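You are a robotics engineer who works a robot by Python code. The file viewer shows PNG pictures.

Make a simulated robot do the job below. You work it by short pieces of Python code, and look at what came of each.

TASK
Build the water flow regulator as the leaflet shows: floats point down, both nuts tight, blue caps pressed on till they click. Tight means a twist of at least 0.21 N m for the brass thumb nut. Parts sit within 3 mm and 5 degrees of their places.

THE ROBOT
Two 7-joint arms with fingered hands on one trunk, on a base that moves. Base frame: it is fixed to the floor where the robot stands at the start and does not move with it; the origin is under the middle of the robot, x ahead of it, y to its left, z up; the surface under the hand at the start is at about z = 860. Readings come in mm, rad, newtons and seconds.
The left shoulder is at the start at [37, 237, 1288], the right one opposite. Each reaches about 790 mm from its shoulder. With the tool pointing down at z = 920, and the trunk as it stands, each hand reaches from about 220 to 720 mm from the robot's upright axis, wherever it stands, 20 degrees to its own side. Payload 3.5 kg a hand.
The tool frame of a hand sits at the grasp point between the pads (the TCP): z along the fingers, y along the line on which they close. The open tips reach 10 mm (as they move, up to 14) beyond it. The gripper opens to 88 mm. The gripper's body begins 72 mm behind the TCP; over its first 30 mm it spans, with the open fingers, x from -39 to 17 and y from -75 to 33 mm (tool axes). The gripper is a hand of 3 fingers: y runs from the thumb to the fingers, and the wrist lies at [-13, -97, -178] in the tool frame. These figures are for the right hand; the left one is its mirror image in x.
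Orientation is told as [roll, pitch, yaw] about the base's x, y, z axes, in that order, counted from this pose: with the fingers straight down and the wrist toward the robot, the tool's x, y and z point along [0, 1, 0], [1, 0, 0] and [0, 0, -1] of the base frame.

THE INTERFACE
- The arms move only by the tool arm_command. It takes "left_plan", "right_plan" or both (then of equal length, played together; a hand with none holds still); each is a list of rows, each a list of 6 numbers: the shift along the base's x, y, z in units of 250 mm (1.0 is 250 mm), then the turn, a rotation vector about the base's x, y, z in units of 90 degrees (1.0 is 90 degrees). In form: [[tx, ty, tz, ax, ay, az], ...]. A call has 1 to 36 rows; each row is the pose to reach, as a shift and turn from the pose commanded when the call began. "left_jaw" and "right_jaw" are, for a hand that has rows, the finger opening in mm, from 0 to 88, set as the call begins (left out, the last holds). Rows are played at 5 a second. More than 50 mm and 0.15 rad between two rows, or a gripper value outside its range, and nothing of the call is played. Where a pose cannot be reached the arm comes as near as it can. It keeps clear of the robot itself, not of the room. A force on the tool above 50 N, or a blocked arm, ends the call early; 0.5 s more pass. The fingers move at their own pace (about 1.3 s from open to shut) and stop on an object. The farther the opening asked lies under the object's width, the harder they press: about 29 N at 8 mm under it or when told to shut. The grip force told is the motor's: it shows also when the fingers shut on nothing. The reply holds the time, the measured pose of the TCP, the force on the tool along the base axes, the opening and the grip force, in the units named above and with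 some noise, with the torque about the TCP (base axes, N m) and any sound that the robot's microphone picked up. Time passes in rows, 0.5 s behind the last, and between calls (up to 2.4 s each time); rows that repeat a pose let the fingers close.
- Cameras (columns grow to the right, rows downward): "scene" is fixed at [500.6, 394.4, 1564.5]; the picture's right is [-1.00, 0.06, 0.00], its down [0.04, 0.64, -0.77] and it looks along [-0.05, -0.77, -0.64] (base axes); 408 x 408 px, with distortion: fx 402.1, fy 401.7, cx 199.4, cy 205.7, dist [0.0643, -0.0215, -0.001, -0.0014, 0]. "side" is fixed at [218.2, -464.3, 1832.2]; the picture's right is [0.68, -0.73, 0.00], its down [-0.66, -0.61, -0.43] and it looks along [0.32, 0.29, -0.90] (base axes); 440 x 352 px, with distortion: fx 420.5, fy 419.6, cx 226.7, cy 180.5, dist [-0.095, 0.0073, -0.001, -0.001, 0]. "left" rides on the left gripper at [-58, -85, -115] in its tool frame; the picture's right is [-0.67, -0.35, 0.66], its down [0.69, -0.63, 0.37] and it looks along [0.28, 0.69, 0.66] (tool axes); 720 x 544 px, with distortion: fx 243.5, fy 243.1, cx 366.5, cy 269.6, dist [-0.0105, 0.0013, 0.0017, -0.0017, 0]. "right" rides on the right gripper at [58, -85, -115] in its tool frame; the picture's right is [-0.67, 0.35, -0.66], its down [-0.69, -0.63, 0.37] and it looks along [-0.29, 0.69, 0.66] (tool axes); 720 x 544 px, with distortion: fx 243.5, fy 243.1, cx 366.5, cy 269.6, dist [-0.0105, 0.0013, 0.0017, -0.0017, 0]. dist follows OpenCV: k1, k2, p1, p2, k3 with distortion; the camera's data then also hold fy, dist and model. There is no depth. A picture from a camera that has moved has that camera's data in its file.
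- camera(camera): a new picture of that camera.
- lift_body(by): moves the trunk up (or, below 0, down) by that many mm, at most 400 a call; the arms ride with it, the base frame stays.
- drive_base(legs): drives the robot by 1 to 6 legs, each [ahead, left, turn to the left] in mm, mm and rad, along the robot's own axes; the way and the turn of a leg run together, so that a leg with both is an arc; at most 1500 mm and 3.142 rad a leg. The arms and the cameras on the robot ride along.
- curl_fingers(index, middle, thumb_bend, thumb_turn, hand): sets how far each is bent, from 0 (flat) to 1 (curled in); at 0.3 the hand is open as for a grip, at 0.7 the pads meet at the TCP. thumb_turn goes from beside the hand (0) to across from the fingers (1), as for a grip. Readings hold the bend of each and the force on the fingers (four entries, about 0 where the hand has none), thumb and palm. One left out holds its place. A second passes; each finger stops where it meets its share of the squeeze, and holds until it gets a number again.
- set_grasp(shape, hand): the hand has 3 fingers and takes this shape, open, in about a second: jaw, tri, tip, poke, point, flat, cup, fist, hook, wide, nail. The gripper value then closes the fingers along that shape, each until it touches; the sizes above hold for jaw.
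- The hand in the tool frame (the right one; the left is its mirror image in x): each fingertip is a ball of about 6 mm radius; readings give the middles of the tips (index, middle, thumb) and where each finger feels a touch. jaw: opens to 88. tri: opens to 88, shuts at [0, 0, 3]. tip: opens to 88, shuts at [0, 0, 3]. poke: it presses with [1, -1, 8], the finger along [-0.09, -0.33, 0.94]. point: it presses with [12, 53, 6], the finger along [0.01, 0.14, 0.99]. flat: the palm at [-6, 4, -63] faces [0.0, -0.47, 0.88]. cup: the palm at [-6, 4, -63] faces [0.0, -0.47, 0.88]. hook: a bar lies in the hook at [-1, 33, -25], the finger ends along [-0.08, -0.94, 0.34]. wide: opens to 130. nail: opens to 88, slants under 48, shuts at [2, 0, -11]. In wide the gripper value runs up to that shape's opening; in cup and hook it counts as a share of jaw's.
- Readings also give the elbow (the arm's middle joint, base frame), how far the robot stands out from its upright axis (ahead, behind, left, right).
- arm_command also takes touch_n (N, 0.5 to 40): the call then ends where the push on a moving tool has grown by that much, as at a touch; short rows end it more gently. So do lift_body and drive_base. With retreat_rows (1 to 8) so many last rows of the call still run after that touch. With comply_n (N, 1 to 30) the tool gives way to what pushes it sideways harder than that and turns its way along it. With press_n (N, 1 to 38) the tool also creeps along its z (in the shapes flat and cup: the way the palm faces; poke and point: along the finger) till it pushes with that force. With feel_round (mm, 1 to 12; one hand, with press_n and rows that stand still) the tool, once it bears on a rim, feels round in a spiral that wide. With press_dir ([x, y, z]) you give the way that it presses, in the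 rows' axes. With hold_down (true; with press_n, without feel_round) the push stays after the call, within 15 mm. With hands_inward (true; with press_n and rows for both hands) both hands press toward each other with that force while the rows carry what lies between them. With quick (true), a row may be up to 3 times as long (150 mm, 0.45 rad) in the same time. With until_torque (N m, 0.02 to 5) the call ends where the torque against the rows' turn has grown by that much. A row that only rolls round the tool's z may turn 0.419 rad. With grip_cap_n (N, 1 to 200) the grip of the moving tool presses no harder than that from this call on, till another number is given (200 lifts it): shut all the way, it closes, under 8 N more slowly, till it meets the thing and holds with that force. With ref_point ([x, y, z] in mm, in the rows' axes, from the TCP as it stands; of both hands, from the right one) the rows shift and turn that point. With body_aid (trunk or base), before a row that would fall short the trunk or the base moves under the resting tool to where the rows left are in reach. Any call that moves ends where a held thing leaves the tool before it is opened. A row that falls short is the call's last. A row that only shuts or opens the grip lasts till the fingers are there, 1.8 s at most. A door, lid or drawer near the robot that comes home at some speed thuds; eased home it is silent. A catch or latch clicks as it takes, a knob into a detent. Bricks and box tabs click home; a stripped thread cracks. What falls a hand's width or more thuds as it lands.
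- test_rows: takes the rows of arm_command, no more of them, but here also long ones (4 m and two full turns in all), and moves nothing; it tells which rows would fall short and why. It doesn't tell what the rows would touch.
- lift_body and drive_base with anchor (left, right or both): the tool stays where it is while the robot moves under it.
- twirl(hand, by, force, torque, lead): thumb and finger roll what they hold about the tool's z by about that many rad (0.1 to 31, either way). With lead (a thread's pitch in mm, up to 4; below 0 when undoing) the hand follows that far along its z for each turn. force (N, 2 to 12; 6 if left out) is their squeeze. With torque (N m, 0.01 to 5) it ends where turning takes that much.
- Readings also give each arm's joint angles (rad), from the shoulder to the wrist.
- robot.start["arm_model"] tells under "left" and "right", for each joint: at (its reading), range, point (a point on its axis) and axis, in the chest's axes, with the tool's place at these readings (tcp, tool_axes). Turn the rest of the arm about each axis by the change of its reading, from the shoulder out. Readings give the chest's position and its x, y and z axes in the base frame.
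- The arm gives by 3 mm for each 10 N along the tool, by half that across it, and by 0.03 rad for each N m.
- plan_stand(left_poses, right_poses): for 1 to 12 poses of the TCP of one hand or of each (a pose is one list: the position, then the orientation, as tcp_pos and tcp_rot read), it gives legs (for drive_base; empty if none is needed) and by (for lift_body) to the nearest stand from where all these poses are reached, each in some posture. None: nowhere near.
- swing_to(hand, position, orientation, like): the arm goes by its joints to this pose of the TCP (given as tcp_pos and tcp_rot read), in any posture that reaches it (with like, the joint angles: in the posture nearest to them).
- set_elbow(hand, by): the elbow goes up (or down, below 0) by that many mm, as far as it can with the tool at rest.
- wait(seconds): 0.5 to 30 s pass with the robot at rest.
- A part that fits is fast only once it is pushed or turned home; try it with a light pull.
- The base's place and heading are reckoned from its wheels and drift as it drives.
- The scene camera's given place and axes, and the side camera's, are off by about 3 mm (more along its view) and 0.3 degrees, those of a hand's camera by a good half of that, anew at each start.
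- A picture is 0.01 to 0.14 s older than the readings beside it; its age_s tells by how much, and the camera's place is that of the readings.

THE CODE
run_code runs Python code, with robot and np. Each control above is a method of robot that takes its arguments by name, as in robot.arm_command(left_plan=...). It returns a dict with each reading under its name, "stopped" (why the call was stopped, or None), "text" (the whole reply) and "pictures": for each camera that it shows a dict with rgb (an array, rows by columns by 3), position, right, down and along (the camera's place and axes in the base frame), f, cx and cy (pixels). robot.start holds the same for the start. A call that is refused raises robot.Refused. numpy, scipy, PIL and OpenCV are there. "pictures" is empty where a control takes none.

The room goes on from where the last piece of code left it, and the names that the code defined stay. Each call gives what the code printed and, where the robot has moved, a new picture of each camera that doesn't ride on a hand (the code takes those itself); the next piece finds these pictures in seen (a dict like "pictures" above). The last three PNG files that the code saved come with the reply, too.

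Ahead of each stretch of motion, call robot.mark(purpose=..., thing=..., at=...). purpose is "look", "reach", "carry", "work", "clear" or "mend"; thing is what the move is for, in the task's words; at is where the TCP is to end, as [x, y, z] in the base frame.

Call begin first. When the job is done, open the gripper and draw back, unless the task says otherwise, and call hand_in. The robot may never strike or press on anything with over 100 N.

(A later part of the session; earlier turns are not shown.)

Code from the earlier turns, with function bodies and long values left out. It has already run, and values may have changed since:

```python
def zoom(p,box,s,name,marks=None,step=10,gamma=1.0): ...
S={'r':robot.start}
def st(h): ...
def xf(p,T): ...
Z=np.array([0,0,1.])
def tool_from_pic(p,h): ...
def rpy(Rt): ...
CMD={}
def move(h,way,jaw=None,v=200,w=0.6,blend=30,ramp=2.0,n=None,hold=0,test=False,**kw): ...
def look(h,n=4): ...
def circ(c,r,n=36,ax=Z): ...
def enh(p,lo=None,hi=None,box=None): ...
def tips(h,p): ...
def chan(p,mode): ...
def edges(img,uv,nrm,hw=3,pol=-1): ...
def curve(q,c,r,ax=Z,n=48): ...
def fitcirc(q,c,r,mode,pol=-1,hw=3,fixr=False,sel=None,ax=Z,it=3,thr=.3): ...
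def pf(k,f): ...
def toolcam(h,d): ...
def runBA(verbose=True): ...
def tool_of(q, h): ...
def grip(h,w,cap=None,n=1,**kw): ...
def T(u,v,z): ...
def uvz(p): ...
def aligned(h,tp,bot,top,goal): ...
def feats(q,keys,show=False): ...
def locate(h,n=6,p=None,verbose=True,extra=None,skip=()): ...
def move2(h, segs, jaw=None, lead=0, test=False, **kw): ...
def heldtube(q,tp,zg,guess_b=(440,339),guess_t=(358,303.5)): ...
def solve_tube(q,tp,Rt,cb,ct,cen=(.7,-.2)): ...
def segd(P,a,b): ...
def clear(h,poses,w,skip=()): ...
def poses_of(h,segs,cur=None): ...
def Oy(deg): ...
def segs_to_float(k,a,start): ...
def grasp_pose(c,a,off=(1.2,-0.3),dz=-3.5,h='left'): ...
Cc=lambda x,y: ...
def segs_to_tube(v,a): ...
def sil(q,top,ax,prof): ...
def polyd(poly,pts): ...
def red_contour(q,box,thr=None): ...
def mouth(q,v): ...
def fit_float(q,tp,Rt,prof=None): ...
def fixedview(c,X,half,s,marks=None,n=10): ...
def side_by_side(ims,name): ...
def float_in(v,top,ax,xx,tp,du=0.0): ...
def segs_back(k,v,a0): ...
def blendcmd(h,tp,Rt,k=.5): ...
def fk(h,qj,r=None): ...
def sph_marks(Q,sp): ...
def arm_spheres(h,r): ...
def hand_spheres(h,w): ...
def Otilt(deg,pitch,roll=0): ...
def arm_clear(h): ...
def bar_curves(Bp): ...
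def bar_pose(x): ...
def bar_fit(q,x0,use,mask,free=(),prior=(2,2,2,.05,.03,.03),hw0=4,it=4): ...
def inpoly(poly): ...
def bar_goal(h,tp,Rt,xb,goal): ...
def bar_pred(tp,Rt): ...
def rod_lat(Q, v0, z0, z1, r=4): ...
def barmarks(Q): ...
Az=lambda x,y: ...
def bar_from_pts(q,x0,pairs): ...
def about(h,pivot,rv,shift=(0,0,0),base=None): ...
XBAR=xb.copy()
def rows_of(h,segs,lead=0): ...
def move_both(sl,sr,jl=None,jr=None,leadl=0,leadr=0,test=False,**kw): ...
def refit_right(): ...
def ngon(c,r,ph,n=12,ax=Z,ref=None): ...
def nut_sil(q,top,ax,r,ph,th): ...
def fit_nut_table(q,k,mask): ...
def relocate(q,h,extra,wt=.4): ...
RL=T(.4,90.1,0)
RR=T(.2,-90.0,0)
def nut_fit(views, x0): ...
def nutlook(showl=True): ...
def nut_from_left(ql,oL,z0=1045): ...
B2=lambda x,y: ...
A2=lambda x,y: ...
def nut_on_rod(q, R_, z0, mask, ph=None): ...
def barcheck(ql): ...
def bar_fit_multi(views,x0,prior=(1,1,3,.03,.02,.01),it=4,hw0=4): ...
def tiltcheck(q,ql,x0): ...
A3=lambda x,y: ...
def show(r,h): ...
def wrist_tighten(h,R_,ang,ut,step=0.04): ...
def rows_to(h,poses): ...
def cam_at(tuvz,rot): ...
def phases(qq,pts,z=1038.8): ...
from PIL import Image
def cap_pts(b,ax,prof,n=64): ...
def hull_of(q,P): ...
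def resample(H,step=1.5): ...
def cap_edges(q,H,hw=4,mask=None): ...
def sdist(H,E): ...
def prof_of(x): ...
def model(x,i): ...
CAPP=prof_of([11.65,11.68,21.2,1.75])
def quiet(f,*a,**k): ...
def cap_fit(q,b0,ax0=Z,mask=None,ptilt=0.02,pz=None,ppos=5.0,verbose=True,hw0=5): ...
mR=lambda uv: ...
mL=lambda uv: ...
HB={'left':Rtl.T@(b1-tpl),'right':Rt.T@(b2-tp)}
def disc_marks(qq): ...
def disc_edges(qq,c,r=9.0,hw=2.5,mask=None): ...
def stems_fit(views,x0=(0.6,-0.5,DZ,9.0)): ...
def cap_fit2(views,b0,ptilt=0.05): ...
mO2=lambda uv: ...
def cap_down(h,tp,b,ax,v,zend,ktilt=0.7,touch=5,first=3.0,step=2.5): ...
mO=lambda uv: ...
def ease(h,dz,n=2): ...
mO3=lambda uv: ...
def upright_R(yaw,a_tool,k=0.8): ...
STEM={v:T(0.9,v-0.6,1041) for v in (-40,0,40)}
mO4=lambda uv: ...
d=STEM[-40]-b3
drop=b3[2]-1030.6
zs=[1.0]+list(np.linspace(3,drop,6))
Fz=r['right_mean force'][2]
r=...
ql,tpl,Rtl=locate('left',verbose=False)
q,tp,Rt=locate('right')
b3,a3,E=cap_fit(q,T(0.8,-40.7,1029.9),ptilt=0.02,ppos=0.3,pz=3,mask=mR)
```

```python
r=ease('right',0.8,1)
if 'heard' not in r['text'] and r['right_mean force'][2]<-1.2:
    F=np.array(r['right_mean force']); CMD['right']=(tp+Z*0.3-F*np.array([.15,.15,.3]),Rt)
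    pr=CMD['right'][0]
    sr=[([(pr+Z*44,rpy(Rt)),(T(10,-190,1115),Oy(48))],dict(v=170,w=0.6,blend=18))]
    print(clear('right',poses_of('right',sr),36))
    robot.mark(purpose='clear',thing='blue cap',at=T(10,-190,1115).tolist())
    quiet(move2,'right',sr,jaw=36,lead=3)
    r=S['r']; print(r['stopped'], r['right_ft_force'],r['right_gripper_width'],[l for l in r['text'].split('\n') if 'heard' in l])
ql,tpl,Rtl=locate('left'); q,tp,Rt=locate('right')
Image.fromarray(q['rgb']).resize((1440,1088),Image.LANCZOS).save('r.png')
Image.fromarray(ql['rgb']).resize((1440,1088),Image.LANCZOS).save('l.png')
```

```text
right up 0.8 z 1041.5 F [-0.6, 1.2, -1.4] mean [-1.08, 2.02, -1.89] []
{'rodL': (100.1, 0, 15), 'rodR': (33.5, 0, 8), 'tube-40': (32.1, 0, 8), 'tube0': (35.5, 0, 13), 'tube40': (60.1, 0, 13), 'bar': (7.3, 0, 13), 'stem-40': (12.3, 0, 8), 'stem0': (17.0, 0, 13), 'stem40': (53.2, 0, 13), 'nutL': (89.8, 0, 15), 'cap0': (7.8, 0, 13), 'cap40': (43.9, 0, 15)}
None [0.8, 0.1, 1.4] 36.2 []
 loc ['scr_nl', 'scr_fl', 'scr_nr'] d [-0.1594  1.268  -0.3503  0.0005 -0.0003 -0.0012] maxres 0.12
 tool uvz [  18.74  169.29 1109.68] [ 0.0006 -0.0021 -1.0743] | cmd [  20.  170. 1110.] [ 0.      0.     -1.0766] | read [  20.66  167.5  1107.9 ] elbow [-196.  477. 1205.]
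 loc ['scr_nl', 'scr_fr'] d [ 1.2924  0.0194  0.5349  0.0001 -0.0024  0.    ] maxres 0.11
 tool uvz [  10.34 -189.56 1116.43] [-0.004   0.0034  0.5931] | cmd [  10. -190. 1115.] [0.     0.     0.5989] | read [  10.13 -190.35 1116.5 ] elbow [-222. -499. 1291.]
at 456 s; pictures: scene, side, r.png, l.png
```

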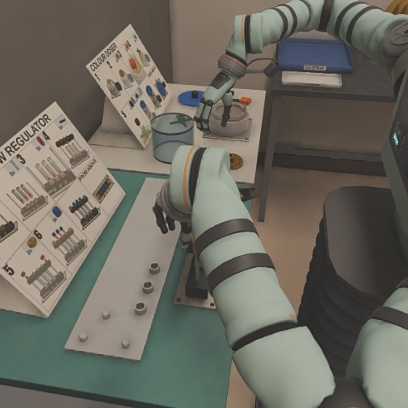

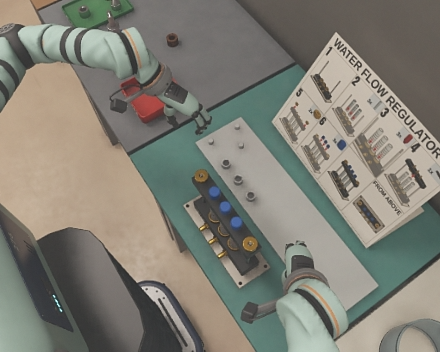

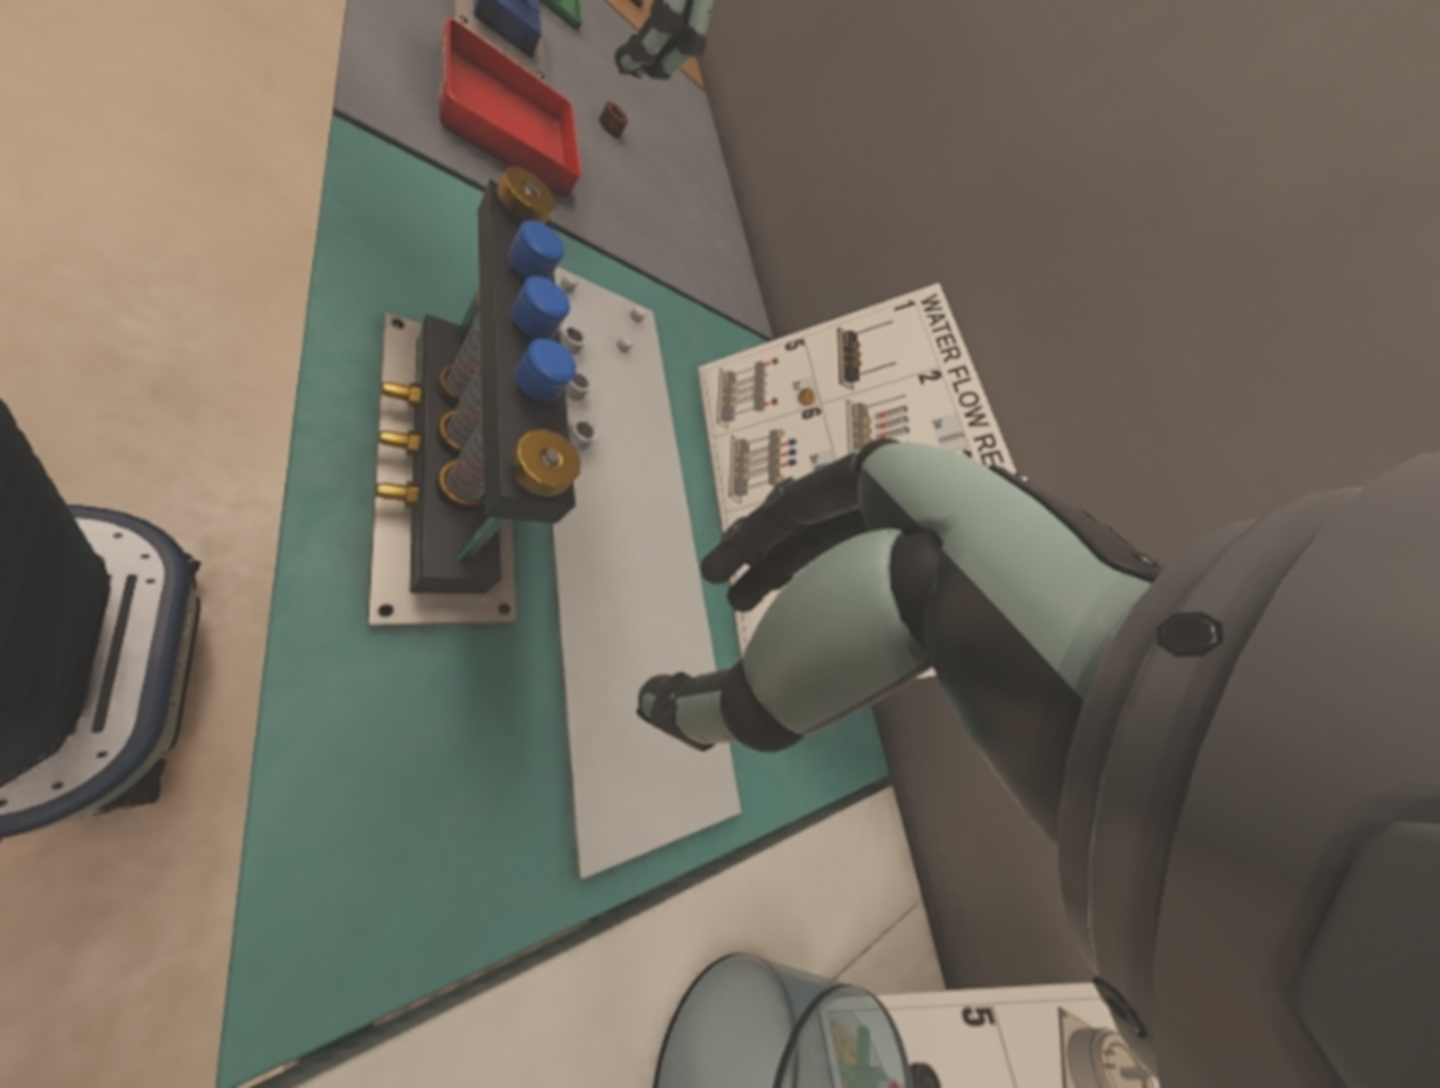

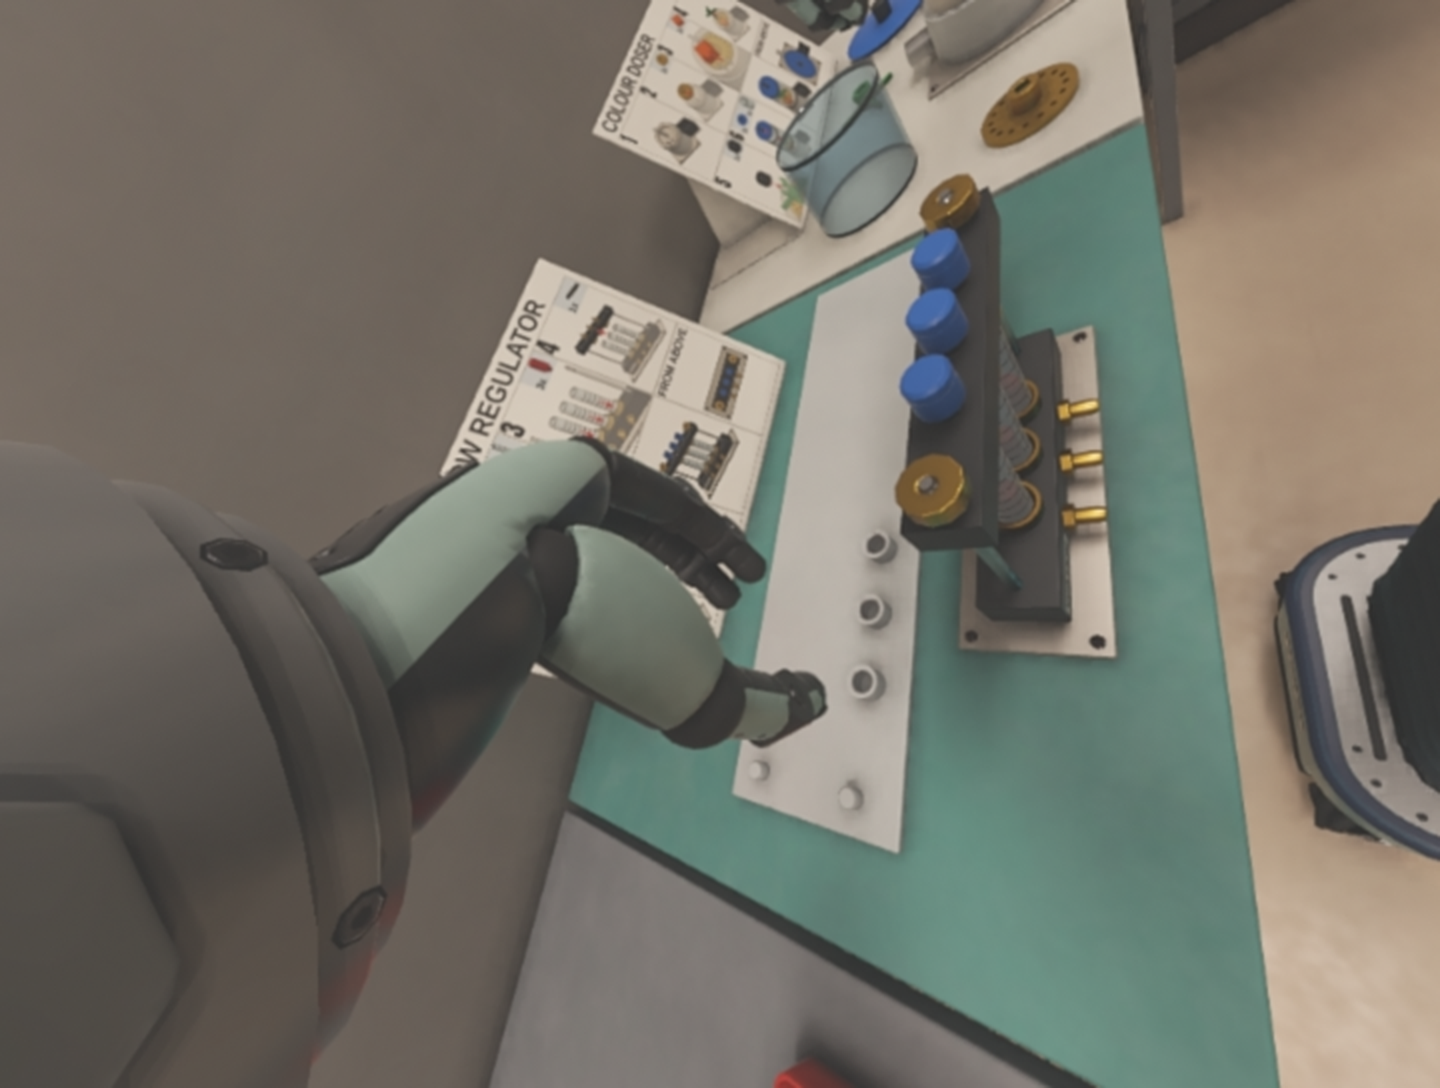

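```python
for v in (-40,0,40): cap_fit2([(q,None),(ql,None)],T(0.85,v-0.6,1029.9),0.05)
print(nut_on_rod(q,RR,1039,lambda uv: uv[:,0]>0)); print(nut_on_rod(ql,RL,1039,lambda uv: uv[:,0]>0))
o=bar_fit_multi([(q,('neartop','nearbot','endR','vR'),lambda uv:uv[:,0]>0),(ql,('neartop','nearbot','endL','vL'),lambda uv:uv[:,0]>0)],XBAR)
zoom(enh(q,10,150),(205,140,275,270),8,'z1.png')
ims=[robot.start['pictures']['side']['rgb'],seen['side']['rgb'],robot.start['pictures']['scene']['rgb'],seen['scene']['rgb']]
can=Image.new('RGB',(880*2,760*2))
for im,xy in zip(ims,((0,0),(880,0),(0,704),(880,704))):
    can.paste(Image.fromarray(im).resize((im.shape[1]*2,im.shape[0]*2),Image.LANCZOS),xy)
can.save('cmp.png')
```

```text
cap bottom [   0.92  -40.5  1030.28] top [   0.69  -40.67 1051.47] tilt deg [-0.6 -0.5] n [58, 53] rms 0.47
cap bottom [   0.76    0.25 1030.36] top [   0.79   -1.32 1051.5 ] tilt deg [ 0.1 -4.3] n [47, 49] rms 0.52
cap bottom [   0.58   40.12 1030.44] top [   0.76   38.9  1051.6 ] tilt deg [ 0.5 -3.3] n [52, 62] rms 0.52
nut z 1039.55 off [ 0.05 -0.1 ] phase 9.7 cost 0.14
[   0.0465   -0.0953 1039.5489    0.1686]
nut z 1040.42 off [-0.68 -0.11] phase 25.0 cost 0.24
[  -0.6758   -0.1122 1040.4214    0.4366]
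bar [   0.1    -1.12 1026.04] [ 0.97 -0.28  0.36] left hole [  -0.5   88.9 1027.6] right hole [   0.7  -91.1 1024.5]
at 456 s; pictures: z1.png, cmp.png
```

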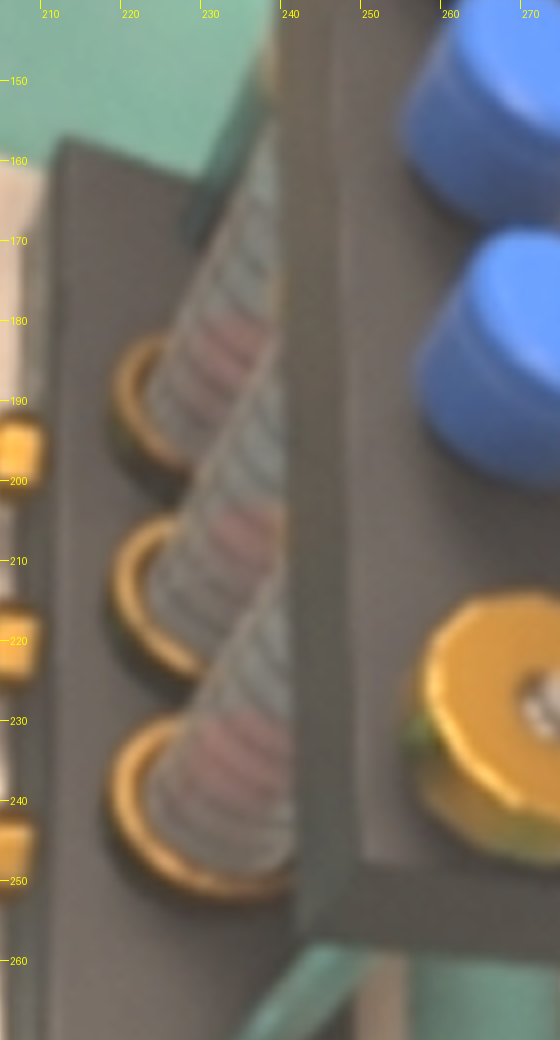

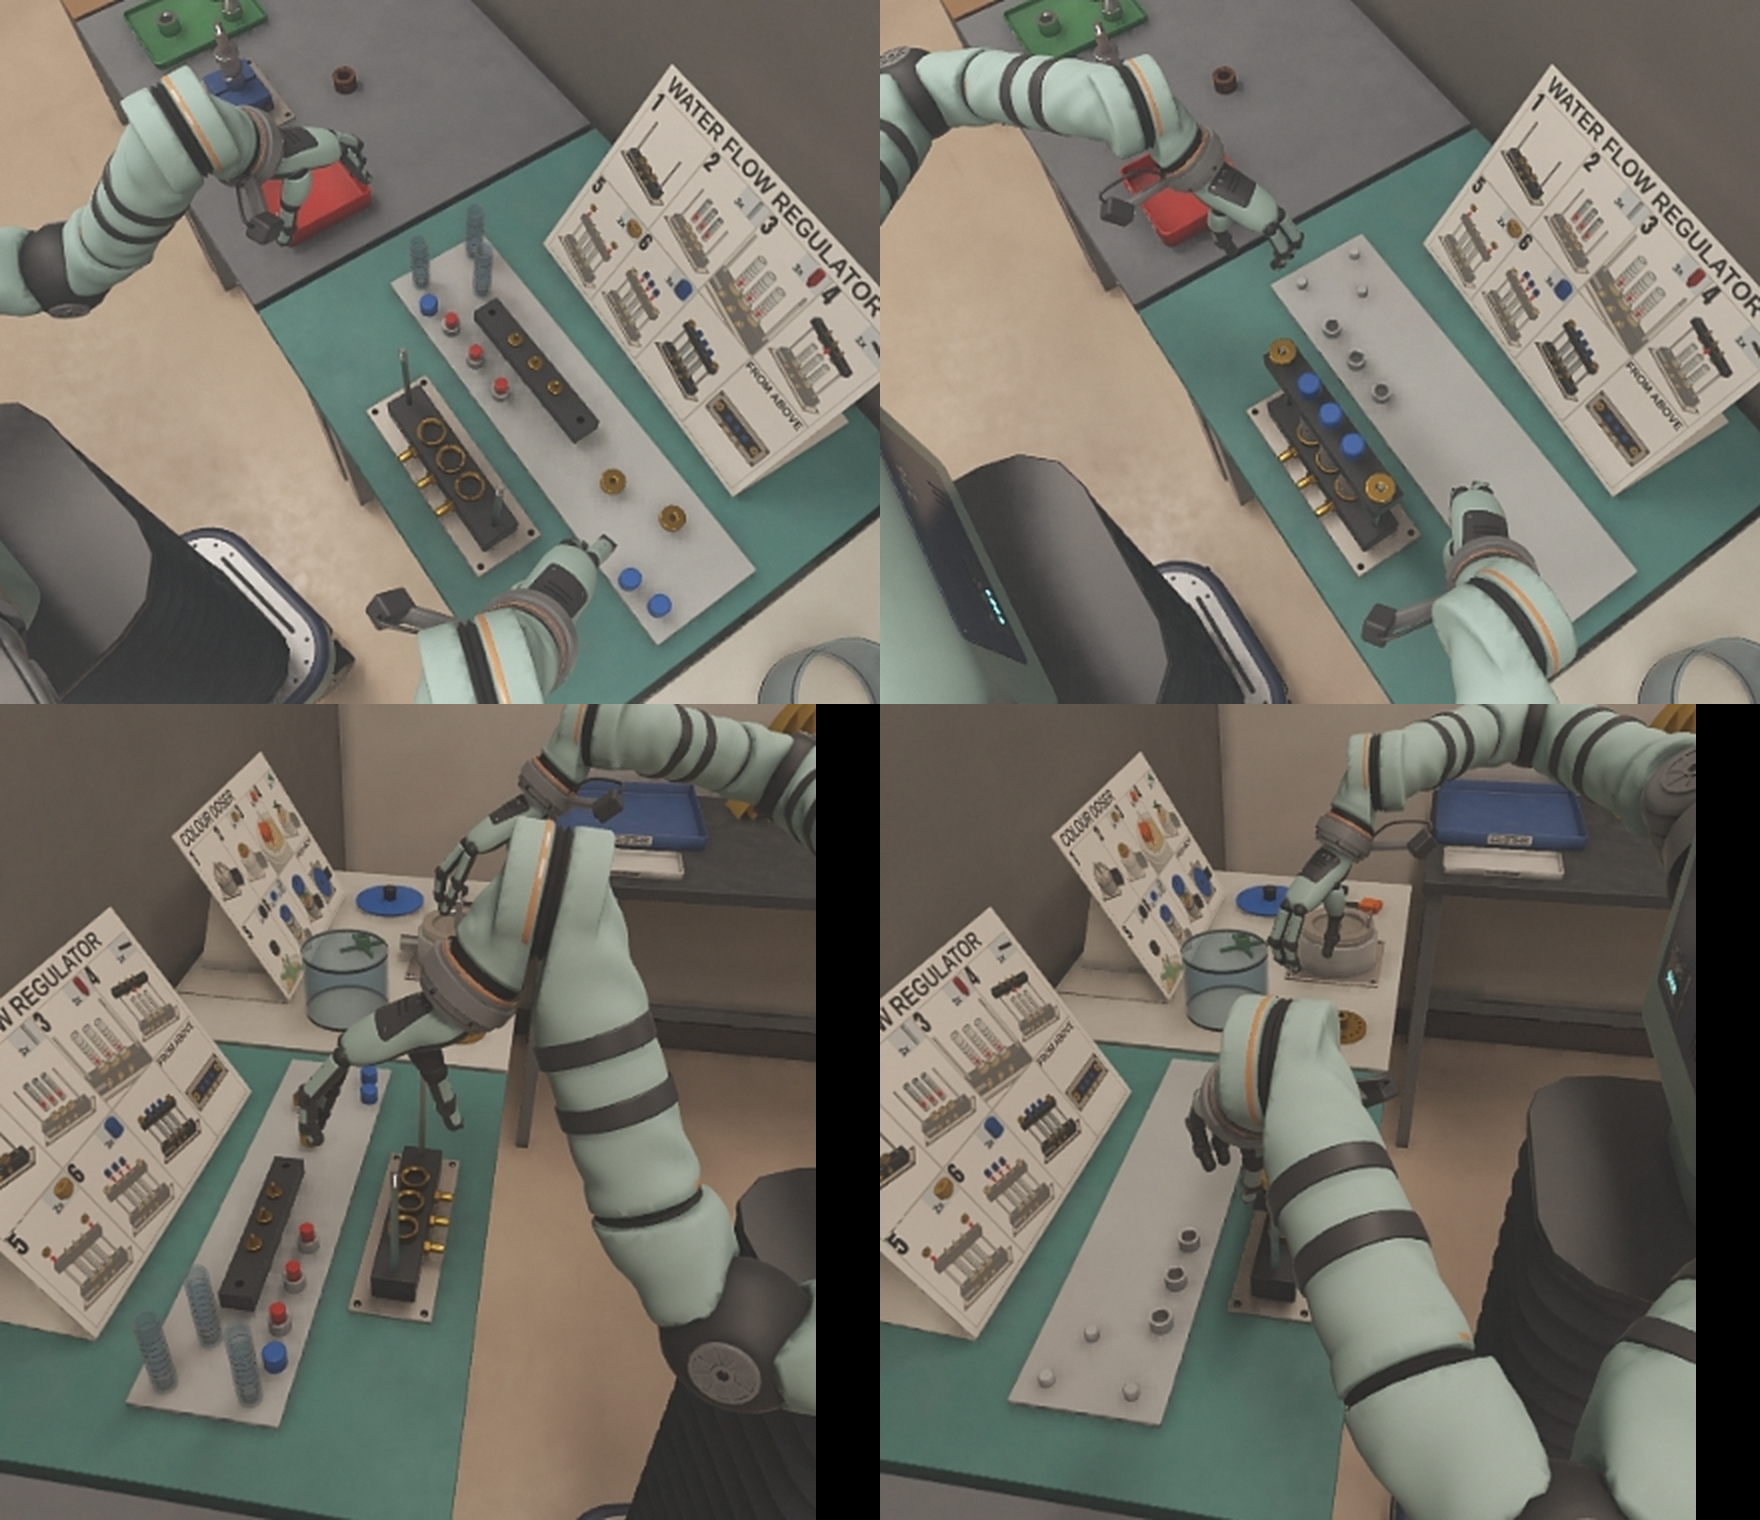

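Request:
hand_in()

```text
Handed in.
```

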